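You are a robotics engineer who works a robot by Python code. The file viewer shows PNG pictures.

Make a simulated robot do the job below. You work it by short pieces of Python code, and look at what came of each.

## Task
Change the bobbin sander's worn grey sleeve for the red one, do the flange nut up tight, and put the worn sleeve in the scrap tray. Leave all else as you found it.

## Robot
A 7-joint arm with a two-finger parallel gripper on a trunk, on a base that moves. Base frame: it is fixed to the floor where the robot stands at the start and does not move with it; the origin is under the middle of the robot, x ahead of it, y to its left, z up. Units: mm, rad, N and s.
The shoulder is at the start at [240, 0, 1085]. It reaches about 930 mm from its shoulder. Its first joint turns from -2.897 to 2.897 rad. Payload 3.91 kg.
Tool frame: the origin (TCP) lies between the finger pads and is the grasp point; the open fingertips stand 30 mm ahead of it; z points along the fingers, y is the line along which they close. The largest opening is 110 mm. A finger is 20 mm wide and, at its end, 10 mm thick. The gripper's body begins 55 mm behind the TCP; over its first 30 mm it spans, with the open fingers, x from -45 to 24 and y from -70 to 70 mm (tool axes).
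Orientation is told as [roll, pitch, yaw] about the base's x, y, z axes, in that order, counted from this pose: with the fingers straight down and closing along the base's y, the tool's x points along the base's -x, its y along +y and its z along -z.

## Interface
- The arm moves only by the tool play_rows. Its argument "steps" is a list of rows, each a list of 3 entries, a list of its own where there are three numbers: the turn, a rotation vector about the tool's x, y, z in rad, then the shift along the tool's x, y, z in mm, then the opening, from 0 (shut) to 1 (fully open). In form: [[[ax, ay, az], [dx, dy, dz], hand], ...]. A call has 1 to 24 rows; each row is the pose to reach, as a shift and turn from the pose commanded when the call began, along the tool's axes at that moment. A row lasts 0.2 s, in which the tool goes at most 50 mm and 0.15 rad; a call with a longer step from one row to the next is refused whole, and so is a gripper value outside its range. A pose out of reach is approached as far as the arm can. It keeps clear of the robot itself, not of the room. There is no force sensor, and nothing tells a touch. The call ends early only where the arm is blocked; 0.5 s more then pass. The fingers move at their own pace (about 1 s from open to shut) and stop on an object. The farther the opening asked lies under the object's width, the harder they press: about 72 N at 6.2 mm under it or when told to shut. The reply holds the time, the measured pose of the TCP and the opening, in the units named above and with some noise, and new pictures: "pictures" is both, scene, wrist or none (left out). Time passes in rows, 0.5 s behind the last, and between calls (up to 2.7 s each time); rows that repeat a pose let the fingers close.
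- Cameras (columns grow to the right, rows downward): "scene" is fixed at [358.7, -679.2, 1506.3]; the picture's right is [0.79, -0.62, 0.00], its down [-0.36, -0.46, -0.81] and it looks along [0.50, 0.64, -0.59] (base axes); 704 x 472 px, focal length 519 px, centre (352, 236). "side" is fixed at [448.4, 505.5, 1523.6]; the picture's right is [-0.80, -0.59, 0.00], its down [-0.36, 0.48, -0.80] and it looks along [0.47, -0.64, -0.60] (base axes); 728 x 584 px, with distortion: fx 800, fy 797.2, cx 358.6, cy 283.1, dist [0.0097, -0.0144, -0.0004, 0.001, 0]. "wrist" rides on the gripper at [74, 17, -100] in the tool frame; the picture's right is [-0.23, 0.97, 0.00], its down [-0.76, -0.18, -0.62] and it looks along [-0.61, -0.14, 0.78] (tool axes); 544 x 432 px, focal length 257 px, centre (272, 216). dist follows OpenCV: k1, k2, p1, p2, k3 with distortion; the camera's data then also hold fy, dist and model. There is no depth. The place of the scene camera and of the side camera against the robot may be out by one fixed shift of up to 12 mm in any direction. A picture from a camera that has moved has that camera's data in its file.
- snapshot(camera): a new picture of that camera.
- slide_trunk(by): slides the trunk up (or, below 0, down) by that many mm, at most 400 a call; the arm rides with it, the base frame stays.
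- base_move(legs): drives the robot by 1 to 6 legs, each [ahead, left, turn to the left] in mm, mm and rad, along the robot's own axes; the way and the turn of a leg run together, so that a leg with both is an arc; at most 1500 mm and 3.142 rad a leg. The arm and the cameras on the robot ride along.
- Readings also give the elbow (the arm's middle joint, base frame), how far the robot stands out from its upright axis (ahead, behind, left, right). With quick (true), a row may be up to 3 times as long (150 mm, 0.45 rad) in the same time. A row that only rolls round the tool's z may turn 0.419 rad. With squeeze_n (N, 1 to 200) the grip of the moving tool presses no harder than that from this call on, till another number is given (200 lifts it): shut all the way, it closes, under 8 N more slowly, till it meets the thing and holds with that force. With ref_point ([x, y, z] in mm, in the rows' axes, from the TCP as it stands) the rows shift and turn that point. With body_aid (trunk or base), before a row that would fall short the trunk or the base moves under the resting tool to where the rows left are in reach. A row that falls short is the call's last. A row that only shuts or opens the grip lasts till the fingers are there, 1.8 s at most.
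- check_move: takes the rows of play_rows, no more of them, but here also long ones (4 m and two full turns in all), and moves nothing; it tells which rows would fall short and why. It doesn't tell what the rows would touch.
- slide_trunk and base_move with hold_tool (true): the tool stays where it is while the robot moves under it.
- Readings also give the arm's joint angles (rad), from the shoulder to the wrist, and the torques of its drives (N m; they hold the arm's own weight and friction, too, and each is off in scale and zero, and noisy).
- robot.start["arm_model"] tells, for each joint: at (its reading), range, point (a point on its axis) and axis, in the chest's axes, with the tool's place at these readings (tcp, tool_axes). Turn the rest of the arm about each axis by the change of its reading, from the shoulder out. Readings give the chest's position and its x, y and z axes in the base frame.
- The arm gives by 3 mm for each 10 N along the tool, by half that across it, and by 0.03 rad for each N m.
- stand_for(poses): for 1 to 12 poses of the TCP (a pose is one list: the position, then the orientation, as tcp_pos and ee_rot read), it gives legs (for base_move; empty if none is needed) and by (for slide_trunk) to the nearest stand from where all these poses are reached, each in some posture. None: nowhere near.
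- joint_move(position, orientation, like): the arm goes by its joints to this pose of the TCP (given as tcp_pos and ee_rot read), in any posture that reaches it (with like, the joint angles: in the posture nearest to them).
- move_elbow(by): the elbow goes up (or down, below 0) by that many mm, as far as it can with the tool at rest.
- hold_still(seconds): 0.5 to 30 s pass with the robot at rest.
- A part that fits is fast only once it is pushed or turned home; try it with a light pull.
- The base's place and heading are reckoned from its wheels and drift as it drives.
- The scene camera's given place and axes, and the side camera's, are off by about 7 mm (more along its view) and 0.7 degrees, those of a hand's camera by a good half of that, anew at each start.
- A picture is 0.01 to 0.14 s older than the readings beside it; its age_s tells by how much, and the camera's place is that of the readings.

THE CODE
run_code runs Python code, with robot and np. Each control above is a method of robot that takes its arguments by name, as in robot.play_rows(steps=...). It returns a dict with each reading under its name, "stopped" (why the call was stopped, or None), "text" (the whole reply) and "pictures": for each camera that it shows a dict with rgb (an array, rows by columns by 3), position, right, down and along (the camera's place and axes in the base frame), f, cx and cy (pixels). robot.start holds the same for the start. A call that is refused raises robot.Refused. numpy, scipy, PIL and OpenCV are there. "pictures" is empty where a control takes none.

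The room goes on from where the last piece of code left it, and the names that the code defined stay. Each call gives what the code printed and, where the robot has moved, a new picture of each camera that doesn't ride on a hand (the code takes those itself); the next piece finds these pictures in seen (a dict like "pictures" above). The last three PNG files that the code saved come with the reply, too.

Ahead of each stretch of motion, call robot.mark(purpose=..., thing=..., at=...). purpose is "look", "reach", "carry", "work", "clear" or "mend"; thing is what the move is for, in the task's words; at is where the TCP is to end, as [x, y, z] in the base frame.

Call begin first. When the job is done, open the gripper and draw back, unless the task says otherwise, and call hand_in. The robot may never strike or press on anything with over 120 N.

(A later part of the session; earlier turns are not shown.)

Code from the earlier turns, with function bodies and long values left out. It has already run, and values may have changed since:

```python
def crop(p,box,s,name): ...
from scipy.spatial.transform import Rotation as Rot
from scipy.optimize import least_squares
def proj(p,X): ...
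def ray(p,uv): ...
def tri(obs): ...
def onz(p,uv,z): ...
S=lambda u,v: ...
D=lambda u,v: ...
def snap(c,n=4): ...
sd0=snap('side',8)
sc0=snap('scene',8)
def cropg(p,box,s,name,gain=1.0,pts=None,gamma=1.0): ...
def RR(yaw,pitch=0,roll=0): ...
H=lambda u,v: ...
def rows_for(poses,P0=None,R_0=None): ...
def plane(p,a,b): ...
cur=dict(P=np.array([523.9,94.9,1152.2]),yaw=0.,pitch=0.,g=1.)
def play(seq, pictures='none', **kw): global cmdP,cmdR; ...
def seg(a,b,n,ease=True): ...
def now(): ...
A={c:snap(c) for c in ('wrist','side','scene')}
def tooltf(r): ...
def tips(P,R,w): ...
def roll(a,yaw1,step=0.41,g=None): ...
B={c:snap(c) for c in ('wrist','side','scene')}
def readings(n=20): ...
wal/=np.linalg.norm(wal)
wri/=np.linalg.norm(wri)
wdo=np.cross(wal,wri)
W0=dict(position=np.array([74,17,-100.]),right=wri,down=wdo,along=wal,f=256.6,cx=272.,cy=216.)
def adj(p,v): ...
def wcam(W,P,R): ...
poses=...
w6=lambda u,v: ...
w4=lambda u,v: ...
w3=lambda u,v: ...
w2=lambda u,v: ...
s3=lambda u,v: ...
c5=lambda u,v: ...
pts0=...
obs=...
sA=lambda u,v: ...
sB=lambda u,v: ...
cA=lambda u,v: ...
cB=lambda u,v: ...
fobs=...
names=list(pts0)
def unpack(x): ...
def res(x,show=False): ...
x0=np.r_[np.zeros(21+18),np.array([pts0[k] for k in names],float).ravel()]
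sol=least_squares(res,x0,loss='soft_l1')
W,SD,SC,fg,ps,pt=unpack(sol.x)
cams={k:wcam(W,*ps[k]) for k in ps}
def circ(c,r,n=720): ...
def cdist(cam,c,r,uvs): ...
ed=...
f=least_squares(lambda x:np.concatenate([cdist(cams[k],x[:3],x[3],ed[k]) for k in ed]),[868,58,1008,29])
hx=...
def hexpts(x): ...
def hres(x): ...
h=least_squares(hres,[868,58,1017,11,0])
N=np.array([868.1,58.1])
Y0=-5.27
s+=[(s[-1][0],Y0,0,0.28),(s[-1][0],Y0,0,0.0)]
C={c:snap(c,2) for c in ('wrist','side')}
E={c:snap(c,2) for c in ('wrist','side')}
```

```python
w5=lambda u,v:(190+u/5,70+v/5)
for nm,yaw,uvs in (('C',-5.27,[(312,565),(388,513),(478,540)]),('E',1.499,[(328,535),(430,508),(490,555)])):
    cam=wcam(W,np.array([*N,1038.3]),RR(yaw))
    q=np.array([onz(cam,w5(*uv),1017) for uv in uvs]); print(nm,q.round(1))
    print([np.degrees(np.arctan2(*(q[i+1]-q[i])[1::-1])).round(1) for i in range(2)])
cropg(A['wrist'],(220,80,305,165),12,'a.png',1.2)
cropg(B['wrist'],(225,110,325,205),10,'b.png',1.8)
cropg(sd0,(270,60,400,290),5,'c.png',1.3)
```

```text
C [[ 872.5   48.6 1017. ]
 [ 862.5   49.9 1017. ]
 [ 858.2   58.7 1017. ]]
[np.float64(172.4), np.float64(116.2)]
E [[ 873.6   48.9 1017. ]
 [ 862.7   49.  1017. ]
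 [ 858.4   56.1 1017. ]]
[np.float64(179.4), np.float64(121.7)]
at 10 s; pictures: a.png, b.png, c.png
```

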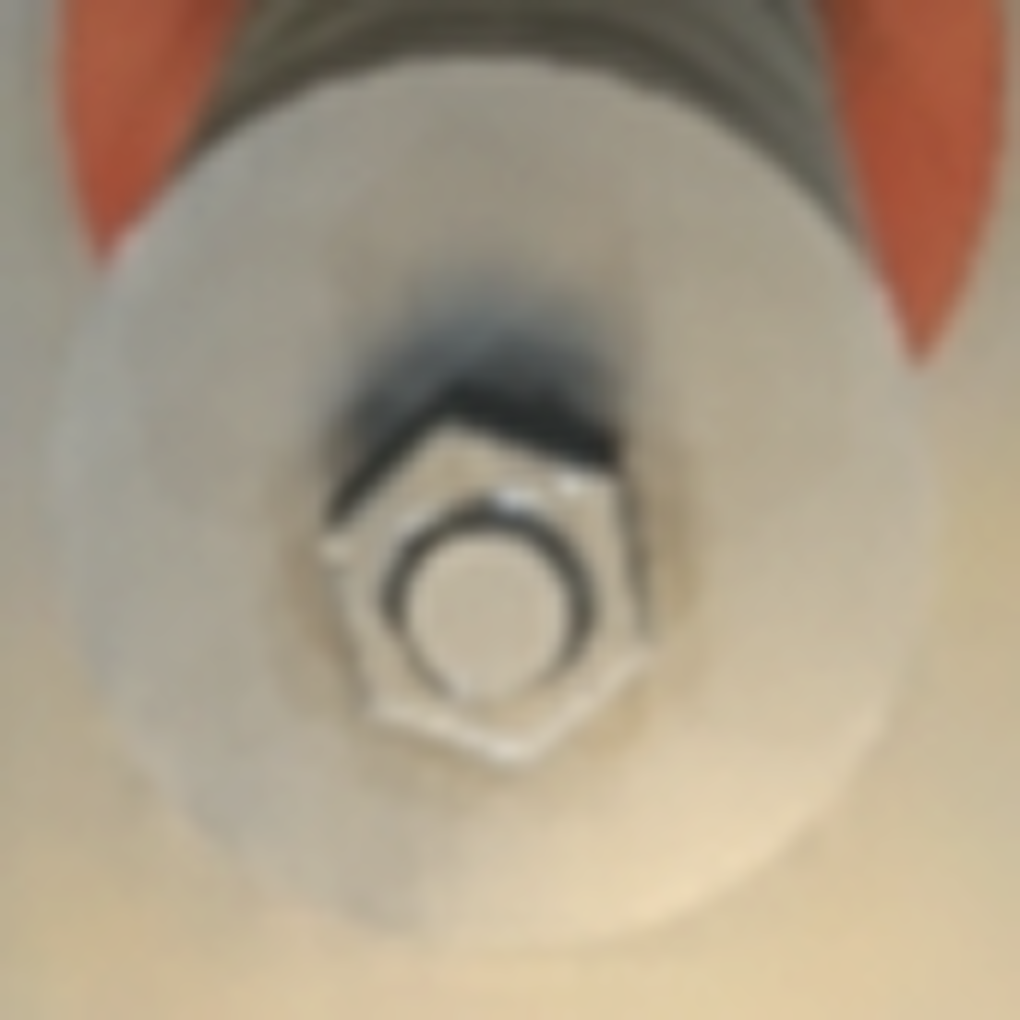

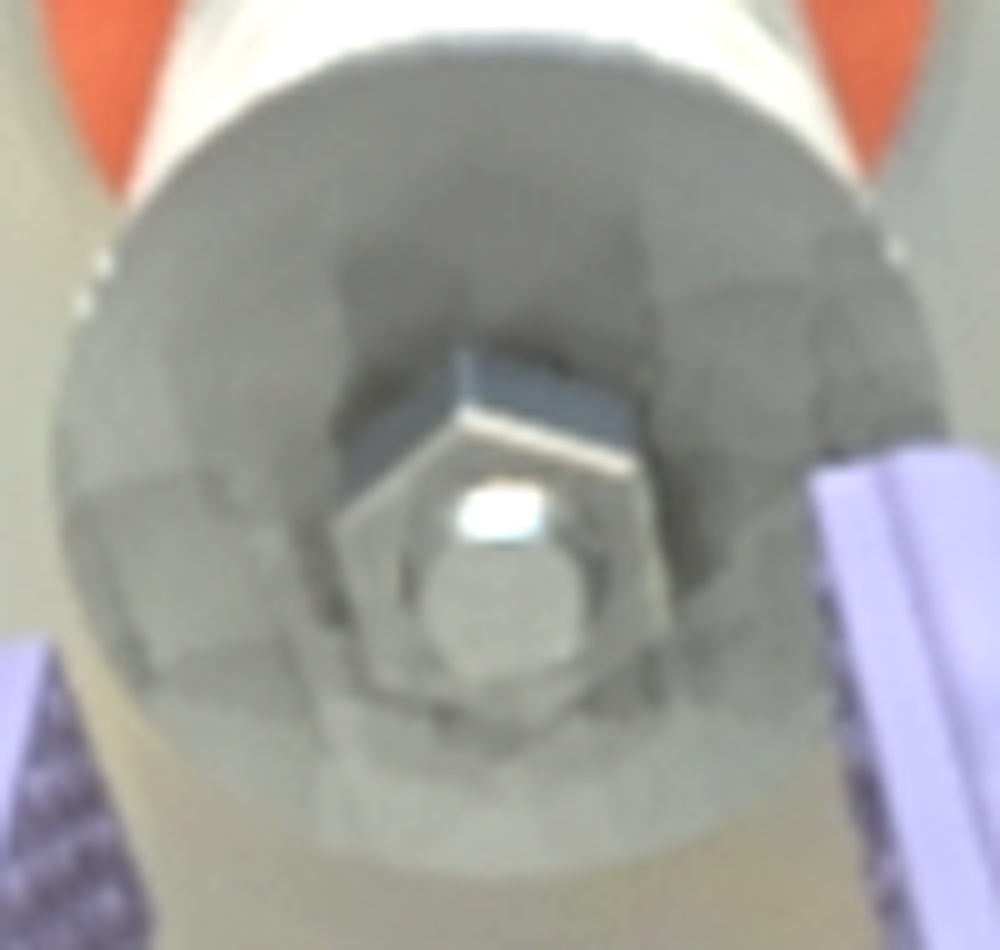

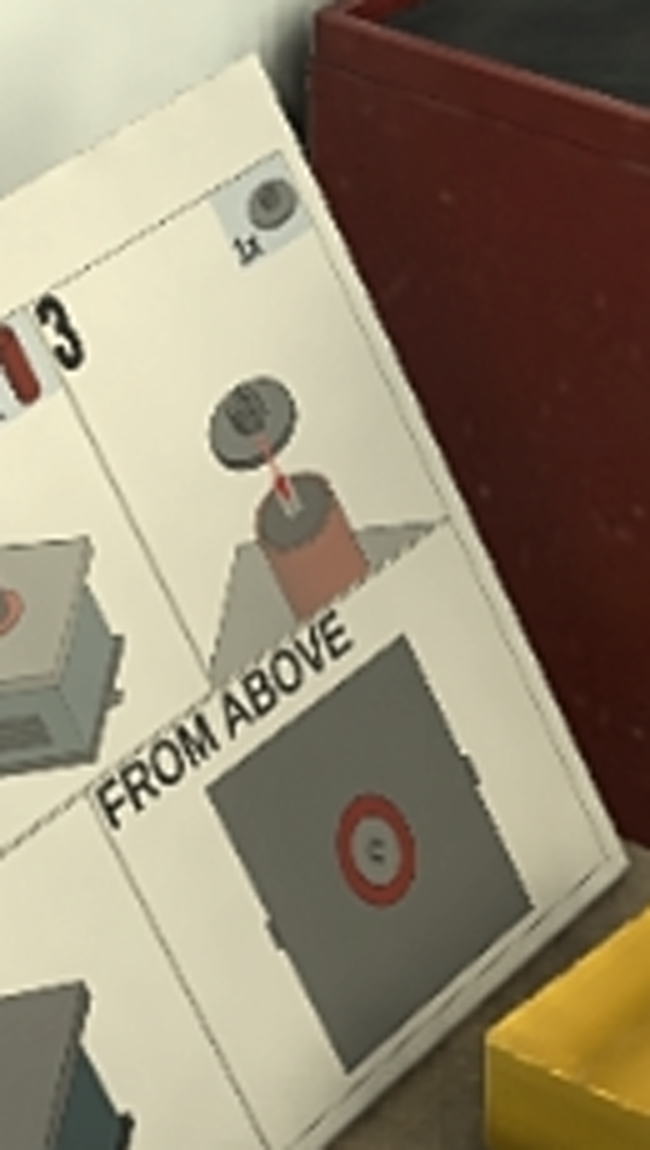

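```python
robot.mark(purpose='work',thing='flange nut',at=[868.1,58.1,1038.6])
r=play(roll(now(),-5.54,0.13))
F={c:snap(c,2) for c in ('wrist','side')}
cropg(F['wrist'],(190,70,370,250),5,'b.png',1.2)
cropg(F['side'],(245,275,335,425),7,'c.png',1.4)
```

```text
cmd [ 868.1   58.1 1038.6] -5.54 0 | got [869.1, 57.2, 1039.6] [0.001, 0.0, 0.771] w 20.0 q [0.457, 2.009, -1.82, 1.096, -1.068, 1.566, 2.955] tq [1.81, 22.33, 7.91, -5.01, -0.61, -0.46, 1.2] stopped None
at 12 s; pictures: scene, side, b.png, c.png
```

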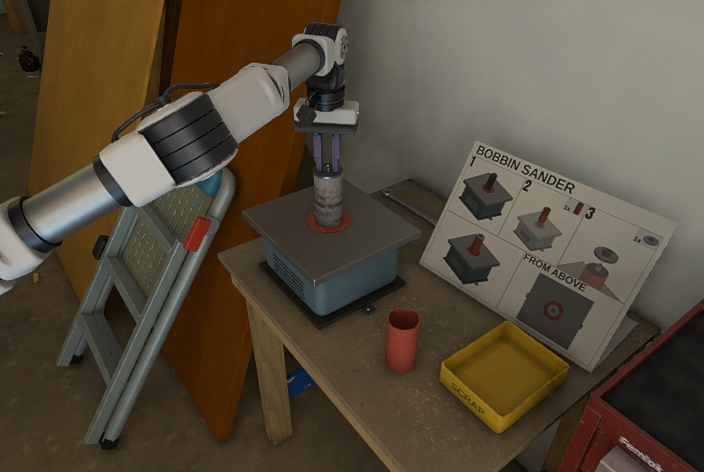

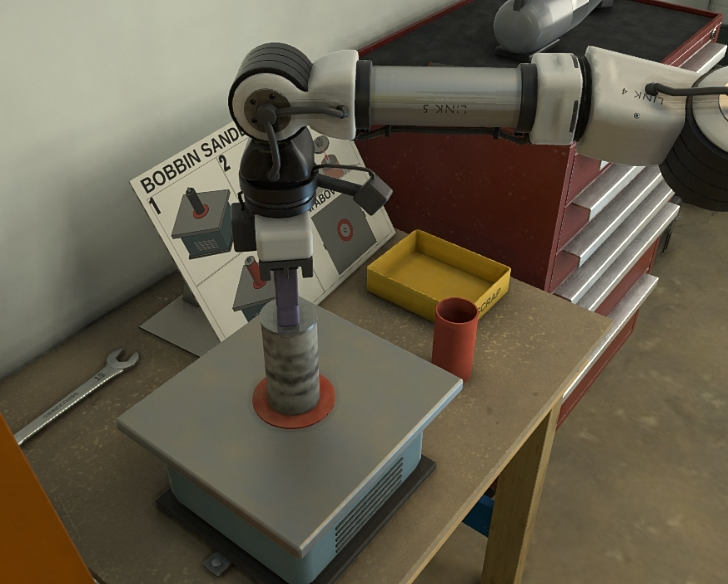

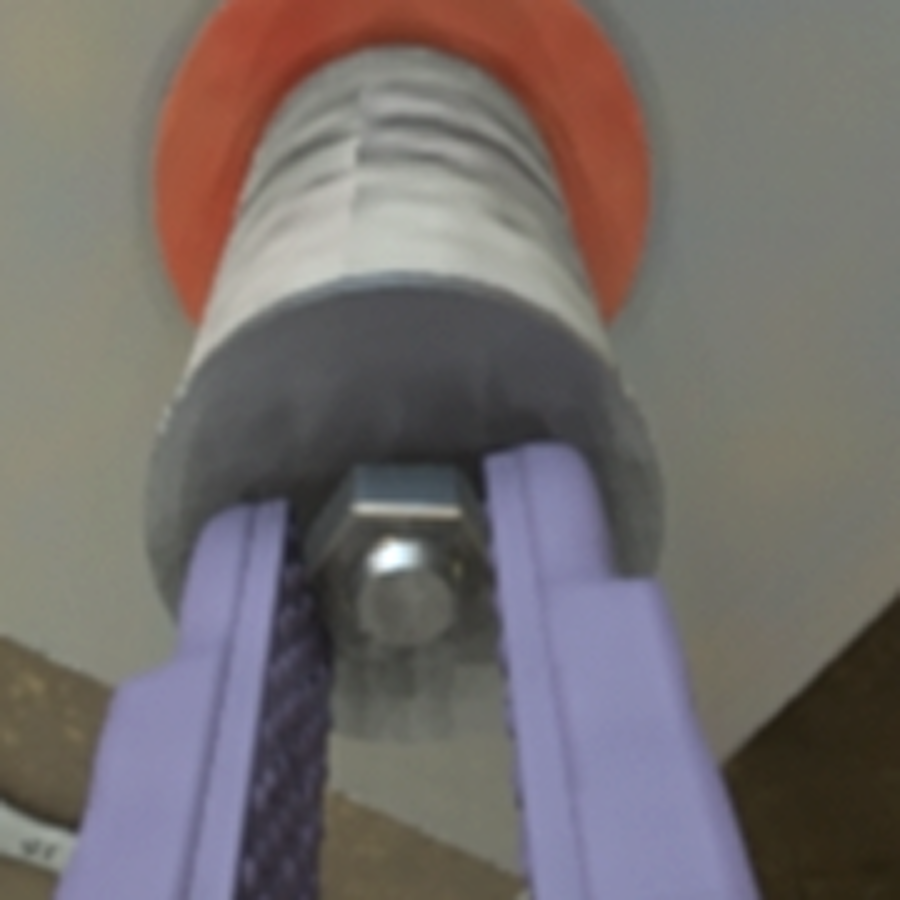

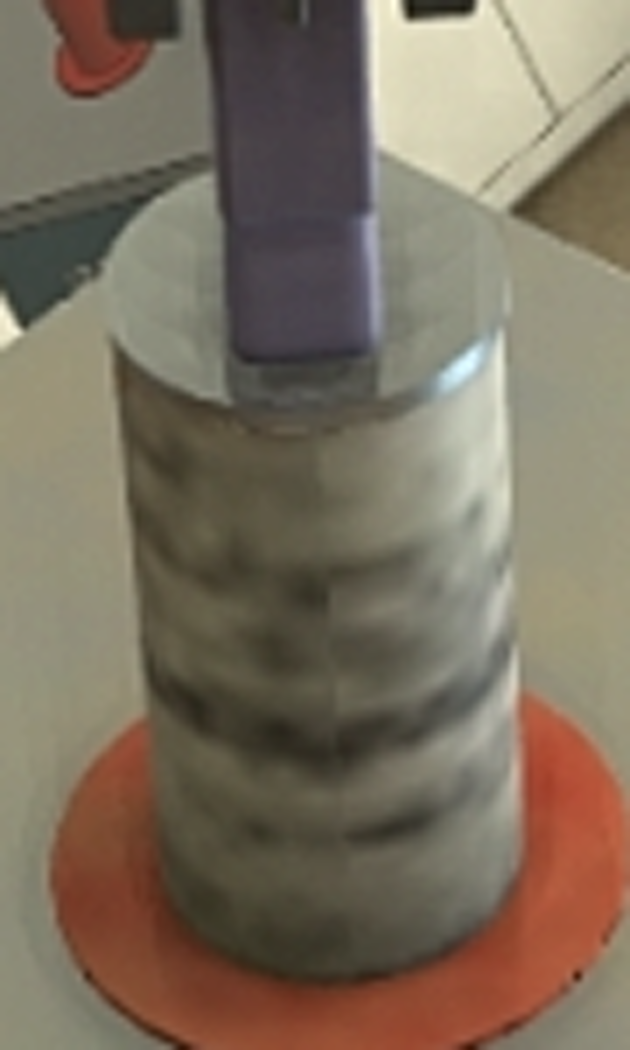

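```python
robot.mark(purpose='reach',thing='flange nut (by its rim)',at=[868.1,58.1,1031.5])
s=[(np.array([*N,1038.6]),-5.54,0,0.64),(np.array([*N,1035]),-5.5,0,0.64),(np.array([*N,1031.5]),-5.46,0,0.64),(np.array([*N,1031.5]),-5.46,0,0.64),(np.array([*N,1031.5]),-5.46,0,0.0)]
r=play(s)
G={c:snap(c,2) for c in ('wrist','side')}
robot.mark(purpose='work',thing='flange nut',at=[868.1,58.1,1031.5])
r=play(roll(now(),-4.96,0.1))
G2={c:snap(c,2) for c in ('wrist','side','scene')}
cropg(G['wrist'],(170,70,390,250),4,'a.png',1.2)
cropg(G2['wrist'],(170,70,390,250),4,'b.png',1.2)
cropg(G2['side'],(245,275,335,425),7,'c.png',1.4)
```

```text
cmd [ 868.1   58.1 1031.5] -5.46 0 | got [867.9, 56.8, 1031.7] [0.003, 0.001, 0.822] w 55.7 q [0.461, 1.997, -1.82, 1.105, -1.077, 1.559, 2.906] tq [1.11, 21.18, 7.26, -3.99, -0.67, -0.21, -0.15] stopped None
cmd [ 868.1   58.1 1031.5] -4.96 0 | got [867.8, 57.0, 1031.8] [0.005, 0.002, 1.32] w 55.7 q [0.466, 1.969, -1.77, 1.105, -1.126, 1.587, 2.421] tq [1.9, 21.31, 7.8, -4.03, -0.88, -0.24, -0.06] stopped None
at 16 s; pictures: scene, side, a.png, b.png, c.png
```

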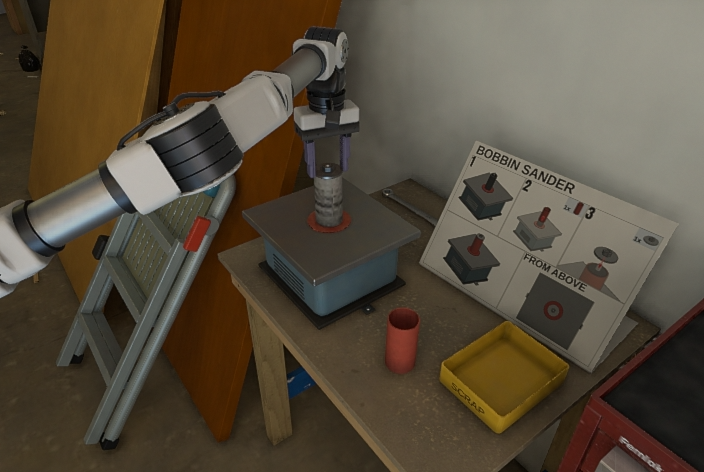

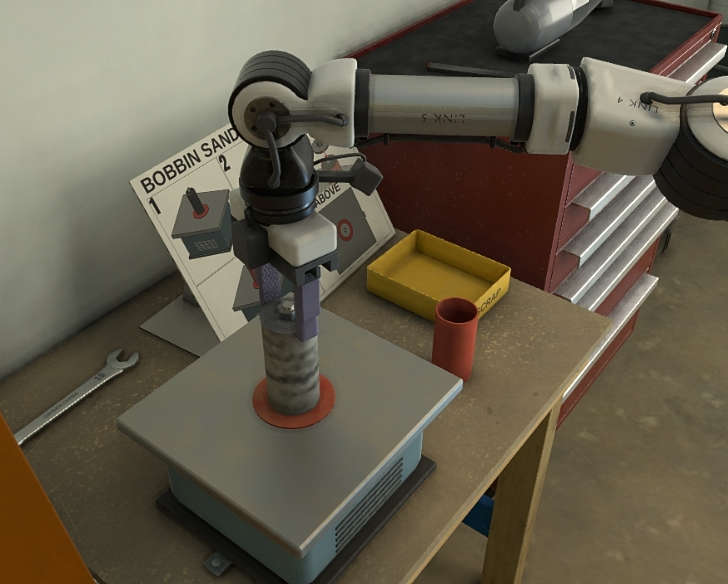

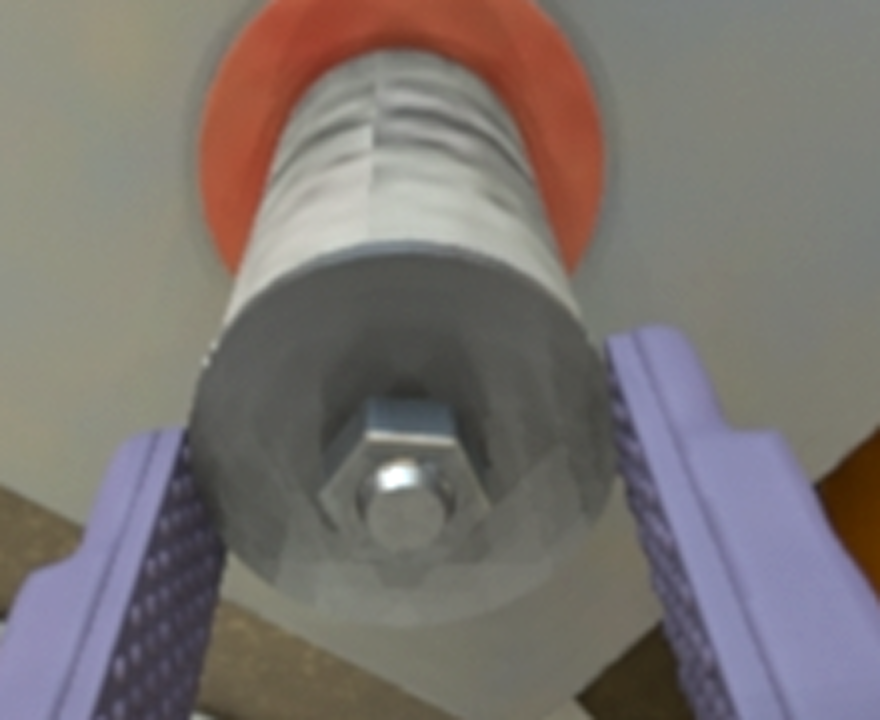

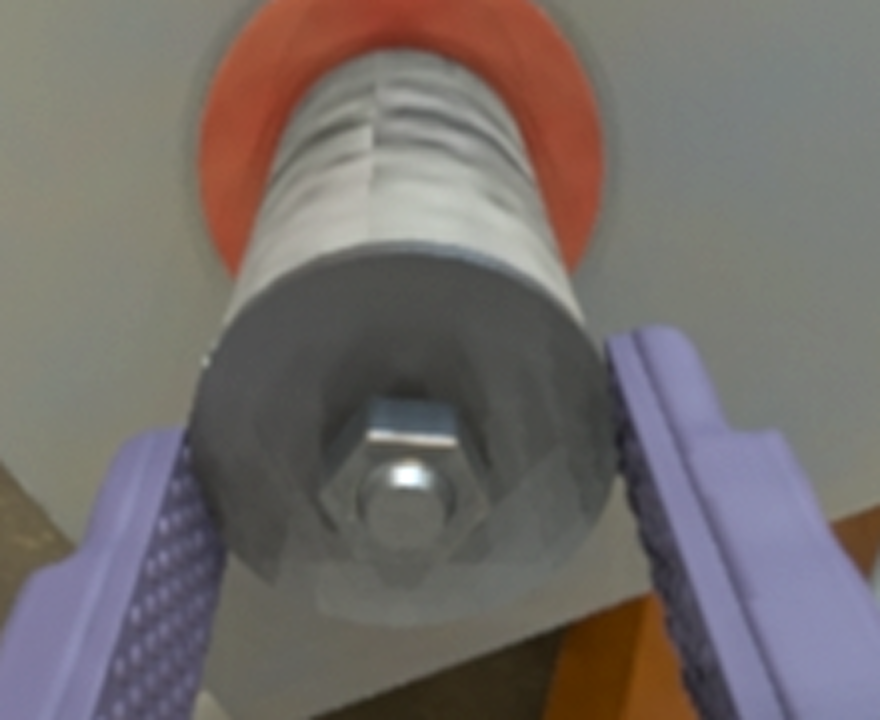

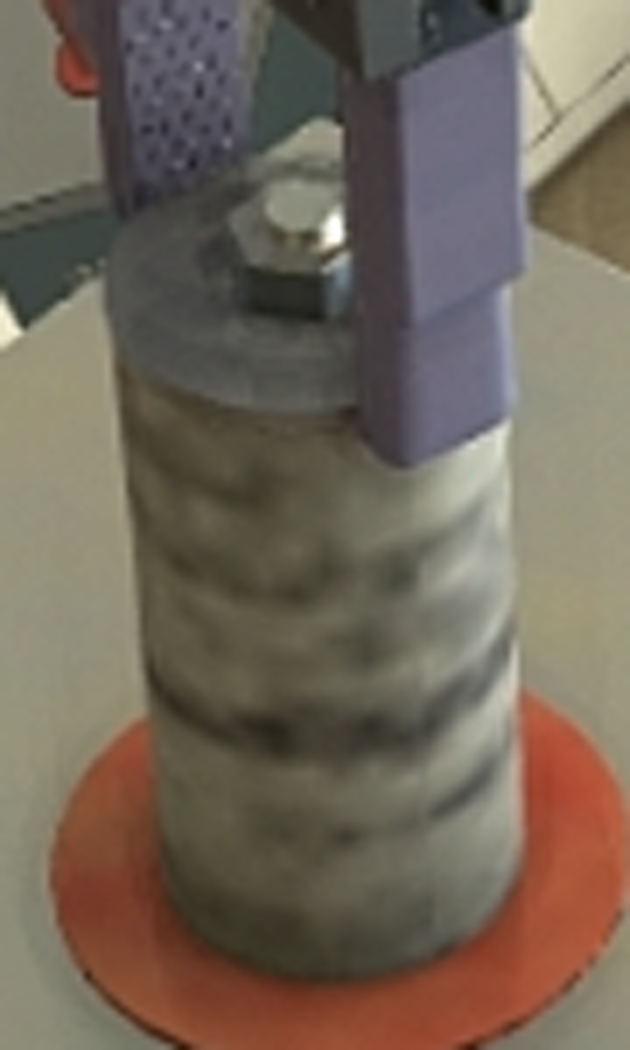

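```python
def screw(a,yaw1,dz,step=0.41):
    s=roll(a,yaw1,step); n=len(s)
    return [(P+[0,0,dz*(i+1)/n],y,p,g) for i,(P,y,p,g) in enumerate(s)]
robot.mark(purpose='work',thing='flange nut',at=[868.1,58.1,1033])
try:
    r=play(screw(now(),0.2,1.5,0.4),squeeze_n=30)
except robot.Refused as e:
    print('refused',e); r=play(roll(now(),0.2,0.4),squeeze_n=30)
G3={c:snap(c,3) for c in ('wrist','side','scene')}
cropg(G3['wrist'],(170,70,390,250),4,'a.png',1.2)
cropg(G3['scene'],(295,140,365,240),9,'b.png',1.8)
cropg(G3['side'],(245,275,335,425),7,'c.png',1.4)
```

```text
cmd [ 868.1   58.1 1033. ] 0.2 0 | got [868.8, 57.0, 1034.7] [0.001, 0.002, 0.2] w 56.2 q [0.475, 1.782, -1.457, 1.105, -1.428, 1.768, -2.684] tq [-0.81, 21.24, 8.75, -0.91, -0.12, -0.42, -0.04] stopped None
at 19 s; pictures: scene, side, a.png, b.png, c.png
```

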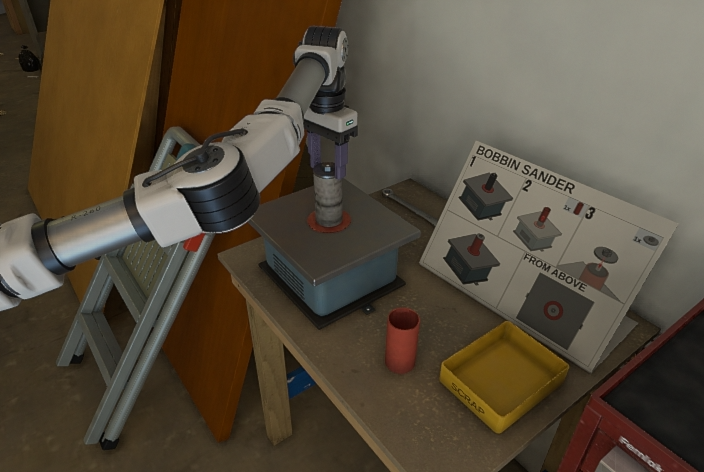

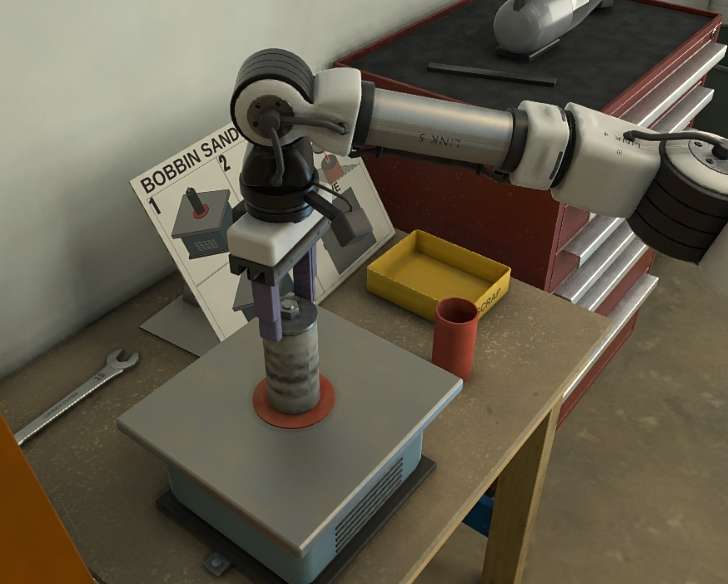

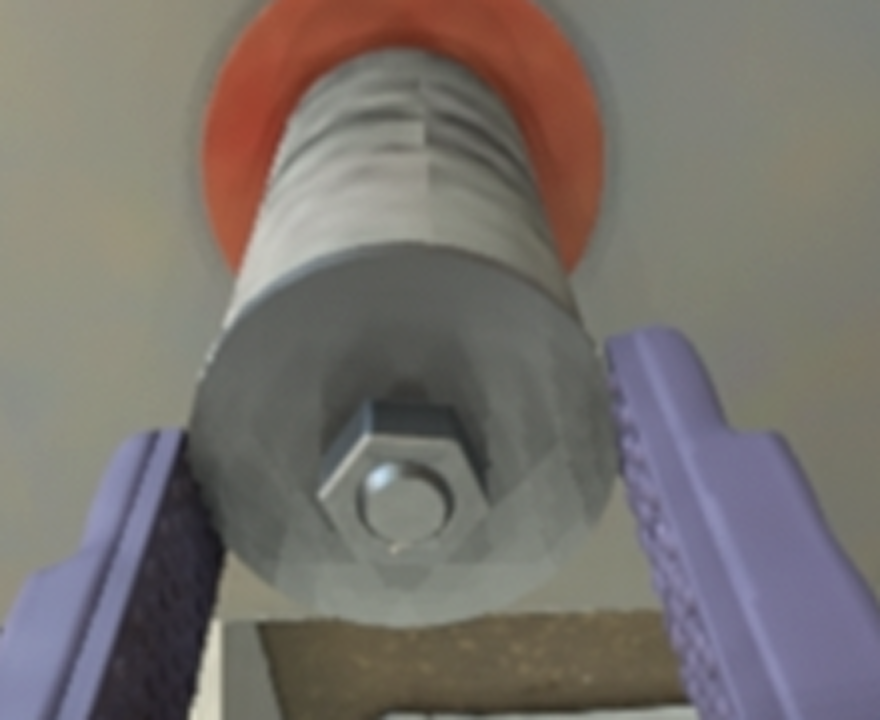

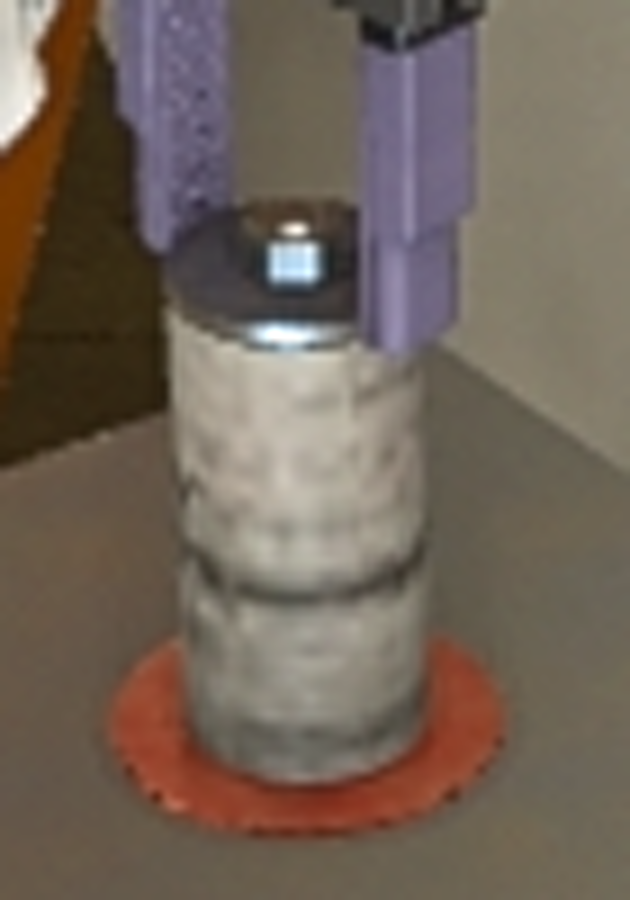

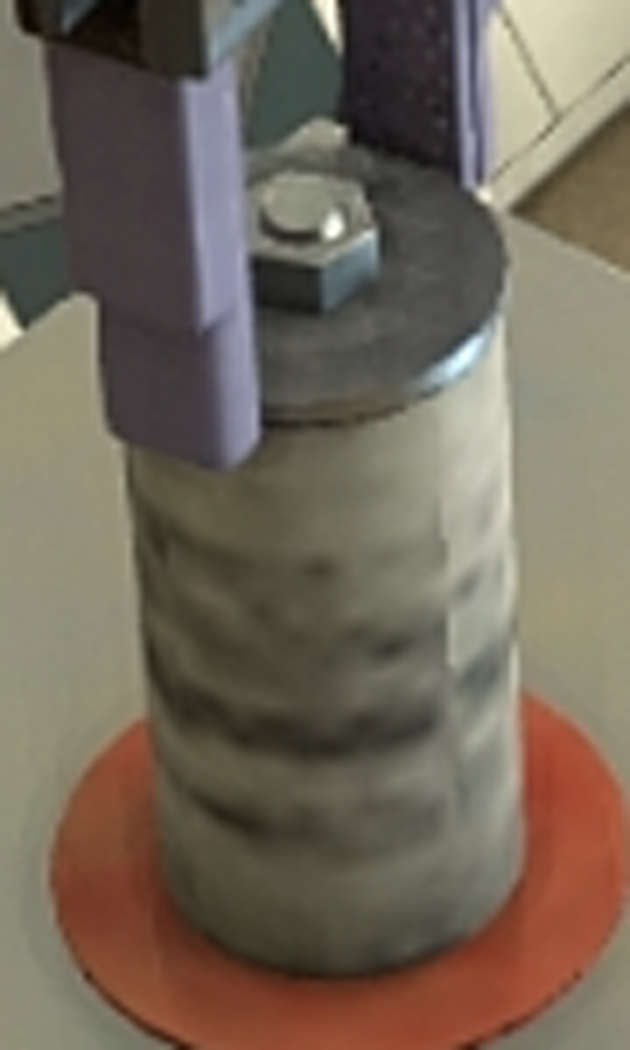

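```python
def hexang(P,yaw,uvs,z):
    cam=wcam(W,np.array(P,float),RR(yaw)); q=np.array([onz(cam,uv,z) for uv in uvs])
    a=np.array([np.arctan2(*(q[i+1]-q[i])[1::-1]) for i in range(len(q)-1)])
    return np.angle(np.exp(6j*a).mean())/6, q
w4b=lambda u,v:(170+u/4,70+v/4)
a,q=hexang([*N,1033.2],0.2,[w4b(320,497),w4b(372,433),w4b(455,440),w4b(488,505)],1018.6); print(a,q.round(1))
YA=a-5*np.pi/3; print(YA)
zf=1008.8   # flange top now
robot.mark(purpose='reach',thing='flange nut',at=[868.1,58.1,zf+31.3])
P1=np.array([*N,zf+31.3])
s=[(cur['P'],0.2,0,0.6),(P1,0.08,0,0.6)]
w=roll(s[-1],YA,0.41); w=[(P,y,p,0.6 if i<2 else 0.28) for i,(P,y,p,g) in enumerate(w)]
s+=w+[(P1,YA,0,0.28),(P1,YA,0,0.0)]
r=play(s,squeeze_n=200)
robot.mark(purpose='work',thing='flange nut',at=[868.1,58.1,zf+35])
r=play(screw(now(),YA+5*np.pi/3,1.46+2.5))
G4={c:snap(c,3) for c in ('wrist','side','scene')}
cropg(G4['wrist'],(170,70,390,250),4,'a.png',1.2)
cropg(G4['scene'],(295,140,365,240),9,'b.png',1.8)
cropg(G4['side'],(245,275,335,425),7,'c.png',1.4)
```

```text
0.39888416839701674 [[ 866.7   47.4 1018.6]
 [ 857.6   54.4 1018.6]
 [ 858.9   64.5 1018.6]
 [ 868.6   68.7 1018.6]]
-4.837103587585972
cmd [ 868.1   58.1 1040.1] -4.837 0 | got [866.8, 58.0, 1040.3] [0.001, -0.004, 1.448] w 18.2 q [0.469, 1.974, -1.754, 1.1, -1.127, 1.599, 2.295] tq [1.51, 22.23, 7.63, -3.08, -0.66, -0.17, 0.06] stopped None
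cmd [ 868.1   58.1 1044.1] 0.399 0 | got [867.7, 57.5, 1041.8] [-0.002, 0.0, 0.401] w 18.1 q [0.473, 1.789, -1.443, 1.098, -1.431, 1.782, -2.892] tq [1.57, 26.27, 11.11, -1.38, -0.87, -0.6, -0.13] stopped None
at 27 s; pictures: scene, side, a.png, b.png, c.png
```

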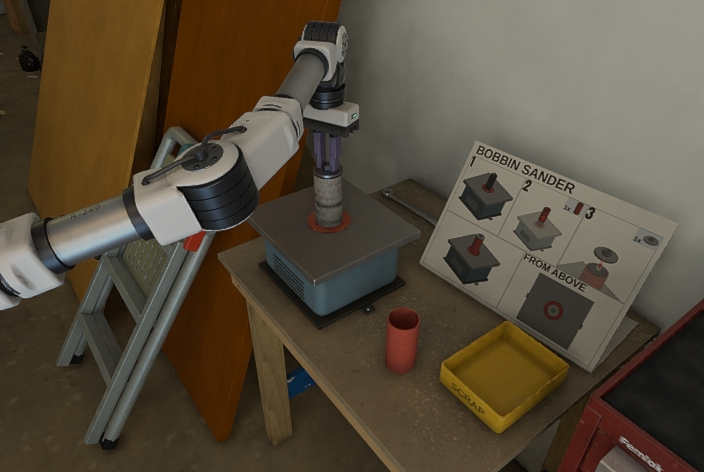

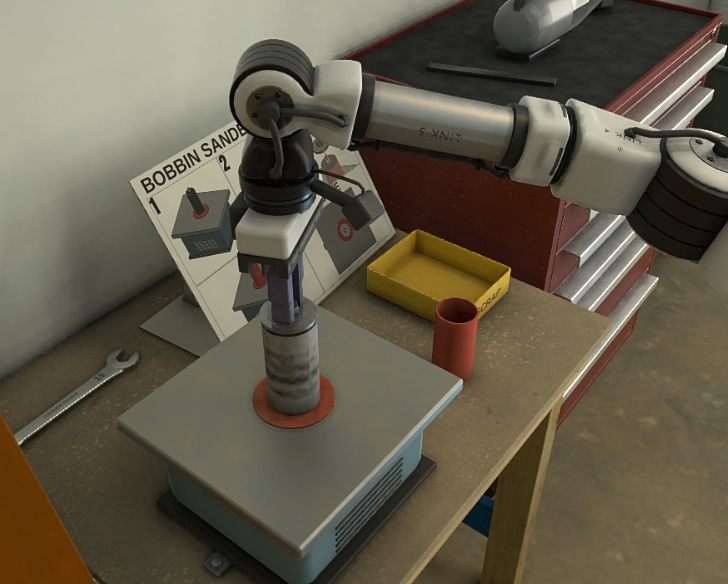

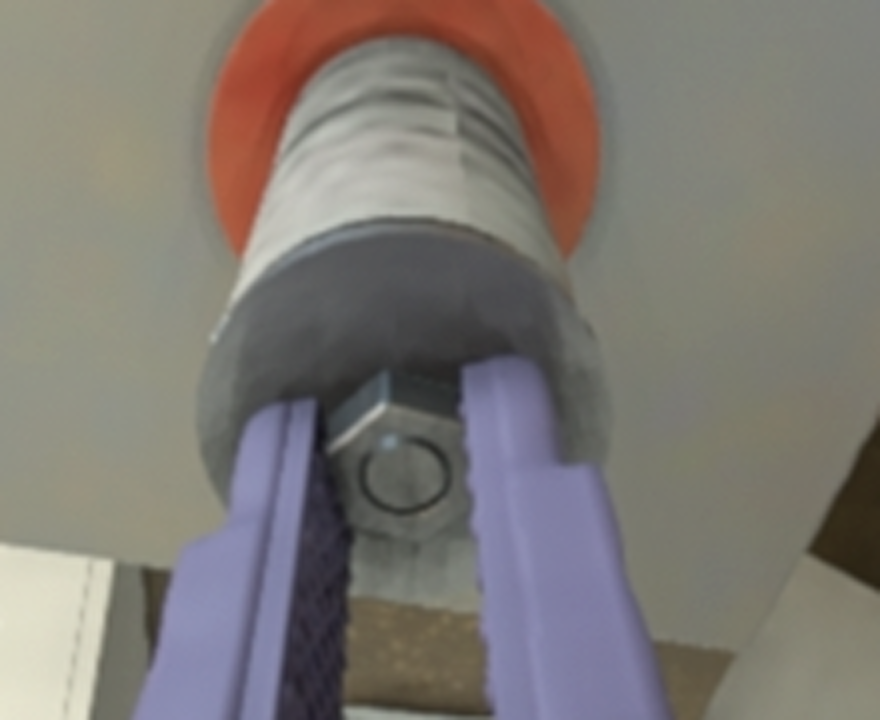

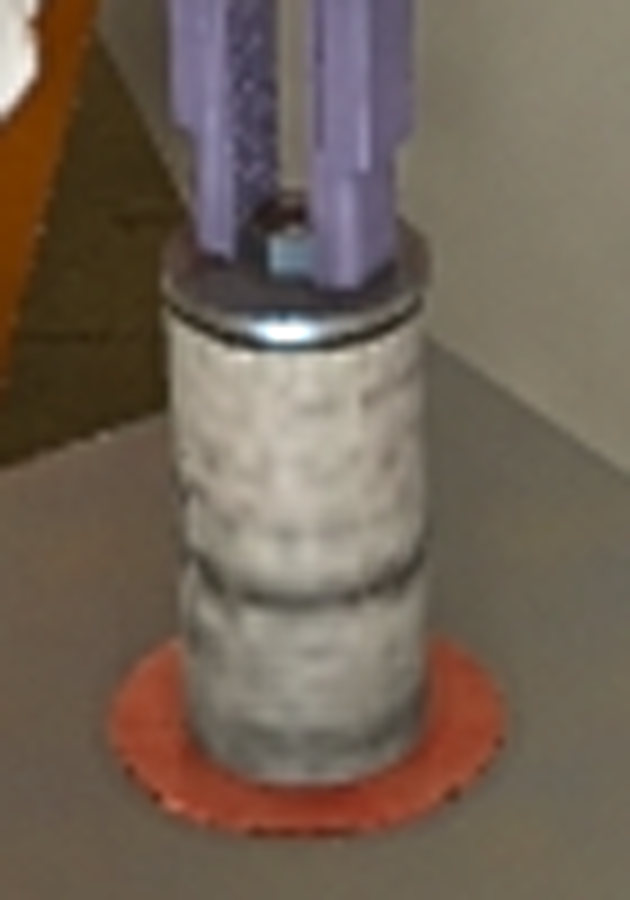

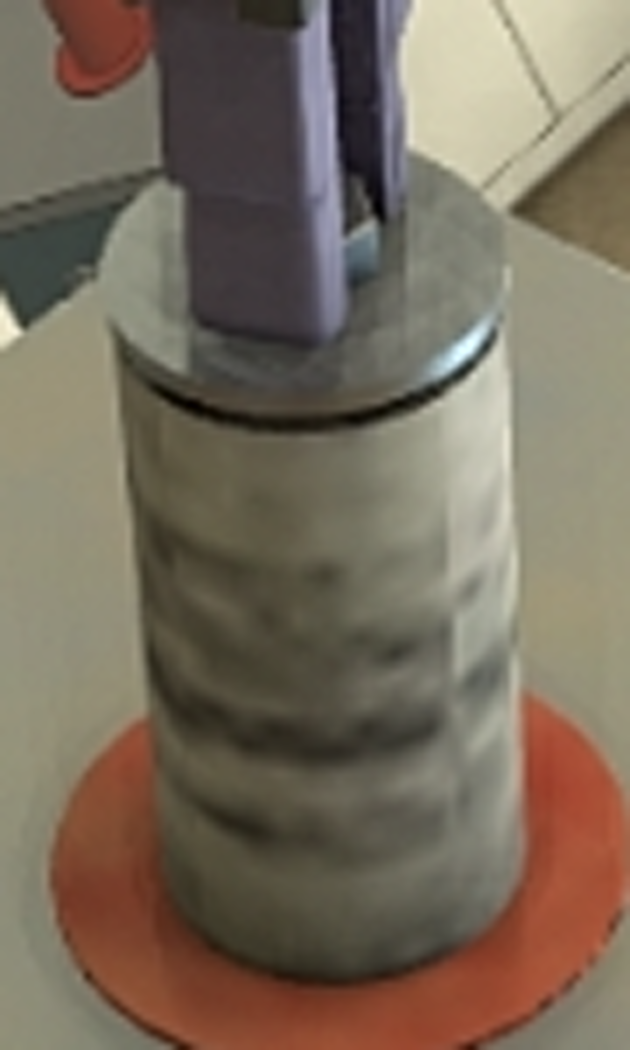

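```python
turned=5.66+5*np.pi/3; zf=1007.2+1.75*turned/2/np.pi; print(zf)
def stroke_up():
    global zf,turned
    robot.mark(purpose='reach',thing='flange nut',at=[868.1,58.1,zf+31.3])
    P1=np.array([*N,zf+31.3])
    s=[(cur['P'],cur['yaw'],0,0.28)]
    s+=screw(s[-1],YA,P1[2]-cur['P'][2])+[(P1,YA,0,0.28),(P1,YA,0,0.0)]
    r=play(s)
    if r['stopped'] or not 17<r['gripper_width']<19.5: return None
    robot.mark(purpose='work',thing='flange nut',at=[868.1,58.1,zf+35.3])
    r=play(screw(now(),YA+5*np.pi/3,1.46+2.5))
    turned+=5*np.pi/3; zf+=1.46
    return r
for k in range(2):
    r=stroke_up()
    if r is None or r['stopped']: break
    lag=cur['P'][2]-r['tcp_pos'][2]; t2=r['joint torques'][1]
    print('turns',turned/2/np.pi,'lag',lag,'t2',t2)
    if t2<24.2 or lag<1.0: break
G5={c:snap(c,3) for c in ('wrist','side','scene')}
cropg(G5['wrist'],(170,70,390,250),4,'a.png',1.2)
cropg(G5['scene'],(295,140,365,240),9,'b.png',1.8)
cropg(G5['side'],(245,275,335,425),7,'c.png',1.4)
```

```text
1010.2347630446586
cmd [ 868.1   58.1 1041.5] -4.837 0 | got [867.6, 57.8, 1042.7] [0.001, -0.003, 1.443] w 18.1 q [0.468, 1.976, -1.752, 1.098, -1.129, 1.602, 2.299] tq [0.38, 21.92, 8.32, -2.72, -0.28, -0.33, 0.04] stopped None
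cmd [ 868.1   58.1 1045.5] 0.399 0 | got [868.0, 57.7, 1044.7] [0.001, 0.001, 0.401] w 18.1 q [0.473, 1.791, -1.44, 1.096, -1.431, 1.785, -2.889] tq [1.5, 25.08, 10.7, -2.17, -1.01, -0.45, -0.16] stopped None
turns 2.567483644566795 lag 0.7947630446585663 t2 25.08
at 34 s; pictures: scene, side, a.png, b.png, c.png
```

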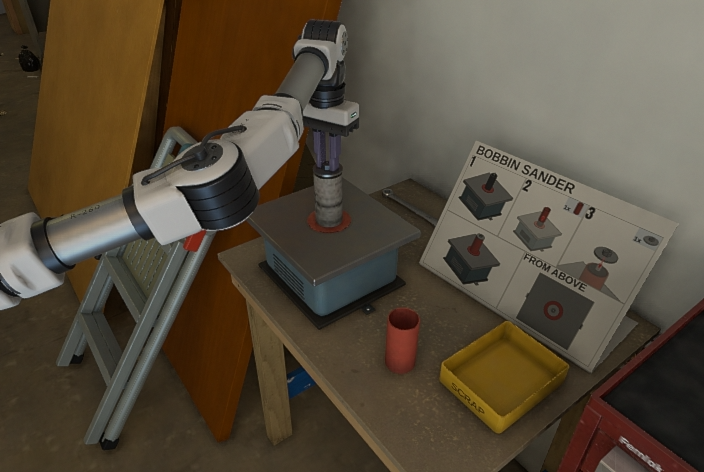

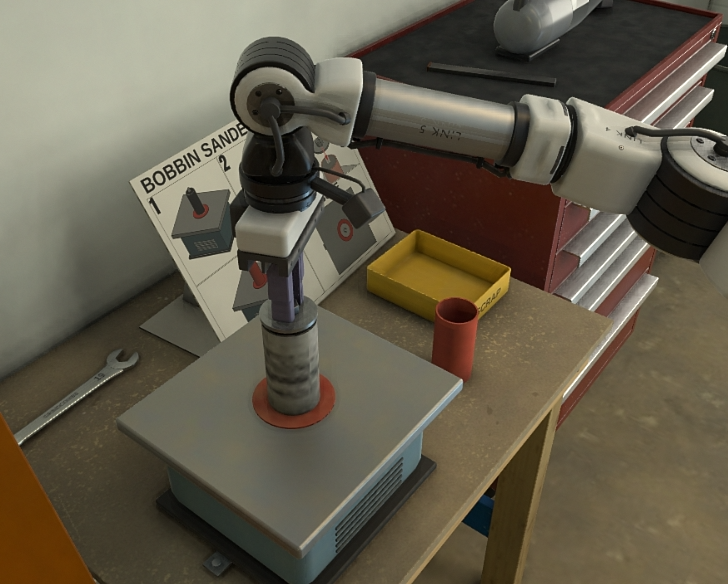

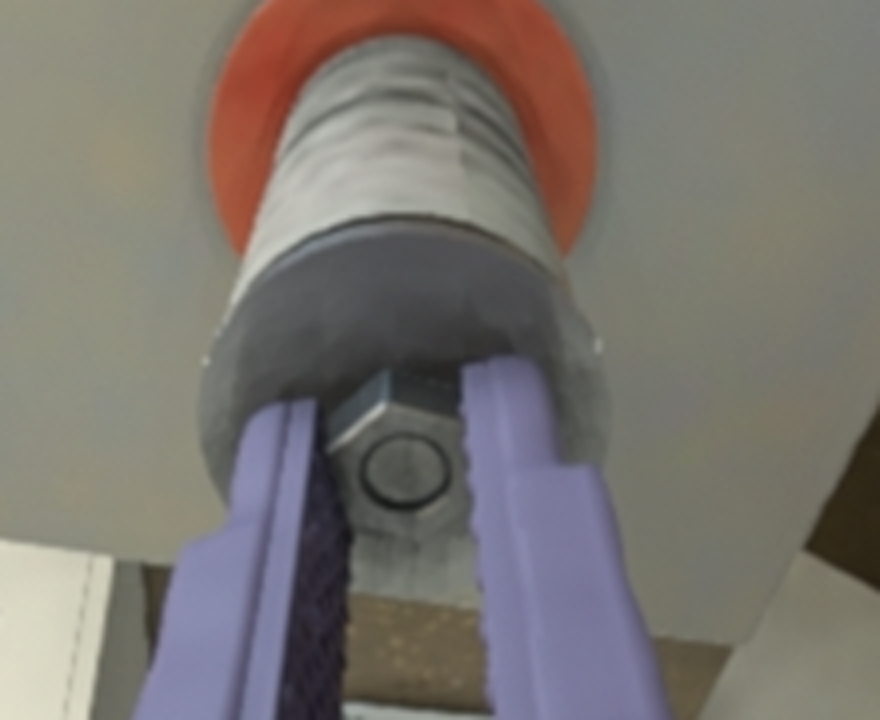

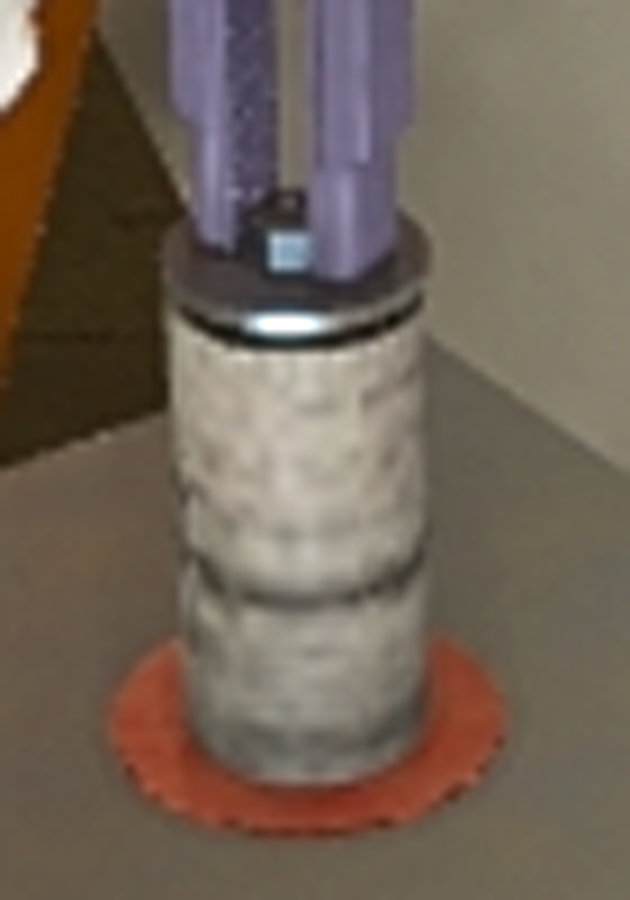

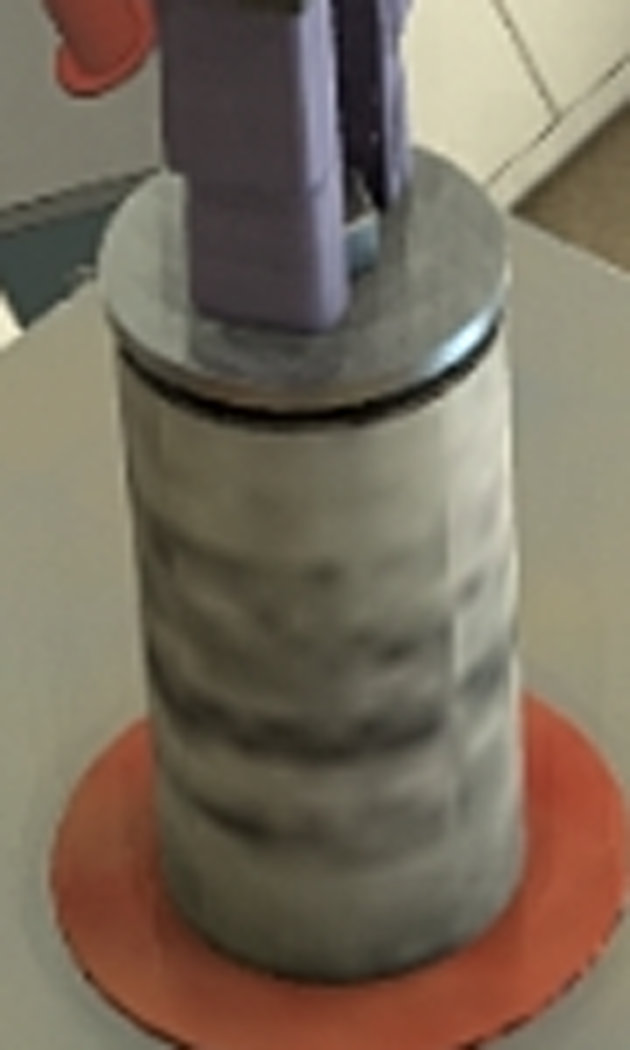

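```python
for k in range(3):
    r=stroke_up()
    if r is None or r['stopped']: break
    lag=cur['P'][2]-r['tcp_pos'][2]; t2=r['joint torques'][1]
    print('turns',turned/2/np.pi,'lag',lag,'t2',t2)
    if t2<24.2: break
G6={c:snap(c,3) for c in ('wrist','side','scene')}
cropg(G6['wrist'],(170,70,390,250),4,'a.png',1.2)
cropg(G6['scene'],(295,140,365,240),9,'b.png',1.8)
cropg(G6['side'],(245,275,335,425),7,'c.png',1.4)
```

```text
cmd [ 868.1   58.1 1043. ] -4.837 0 | got [868.3, 57.3, 1042.9] [0.003, -0.002, 1.446] w 18.1 q [0.466, 1.976, -1.751, 1.093, -1.129, 1.607, 2.295] tq [1.21, 22.04, 8.11, -3.37, -0.56, -0.29, 0.07] stopped None
cmd [ 868.1   58.1 1047. ] 0.399 0 | got [867.8, 57.0, 1044.8] [0.004, -0.002, 0.406] w 18.1 q [0.473, 1.791, -1.438, 1.094, -1.429, 1.785, -2.894] tq [0.29, 25.18, 10.5, -1.97, -0.52, -0.2, -0.08] stopped None
turns 3.4008169779001283 lag 2.1547630446586936 t2 25.18
cmd [ 868.1   58.1 1044.5] -4.837 0 | got [867.6, 57.3, 1044.7] [0.0, 0.001, 1.445] w 18.1 q [0.469, 1.962, -1.724, 1.094, -1.155, 1.62, 2.306] tq [0.13, 21.44, 8.05, -2.67, -0.18, -0.2, -0.09] stopped None
cmd [ 868.1   58.1 1048.4] 0.399 0 | got [868.7, 55.7, 1048.8] [0.005, 0.002, 0.401] w 18.1 q [0.468, 1.791, -1.428, 1.086, -1.435, 1.796, -2.894] tq [0.49, 22.09, 8.56, -0.33, -0.08, -0.1, -0.06] stopped None
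turns 4.234150311233462 lag -0.38523695534127 t2 22.09
at 49 s; pictures: scene, side, a.png, b.png, c.png
```

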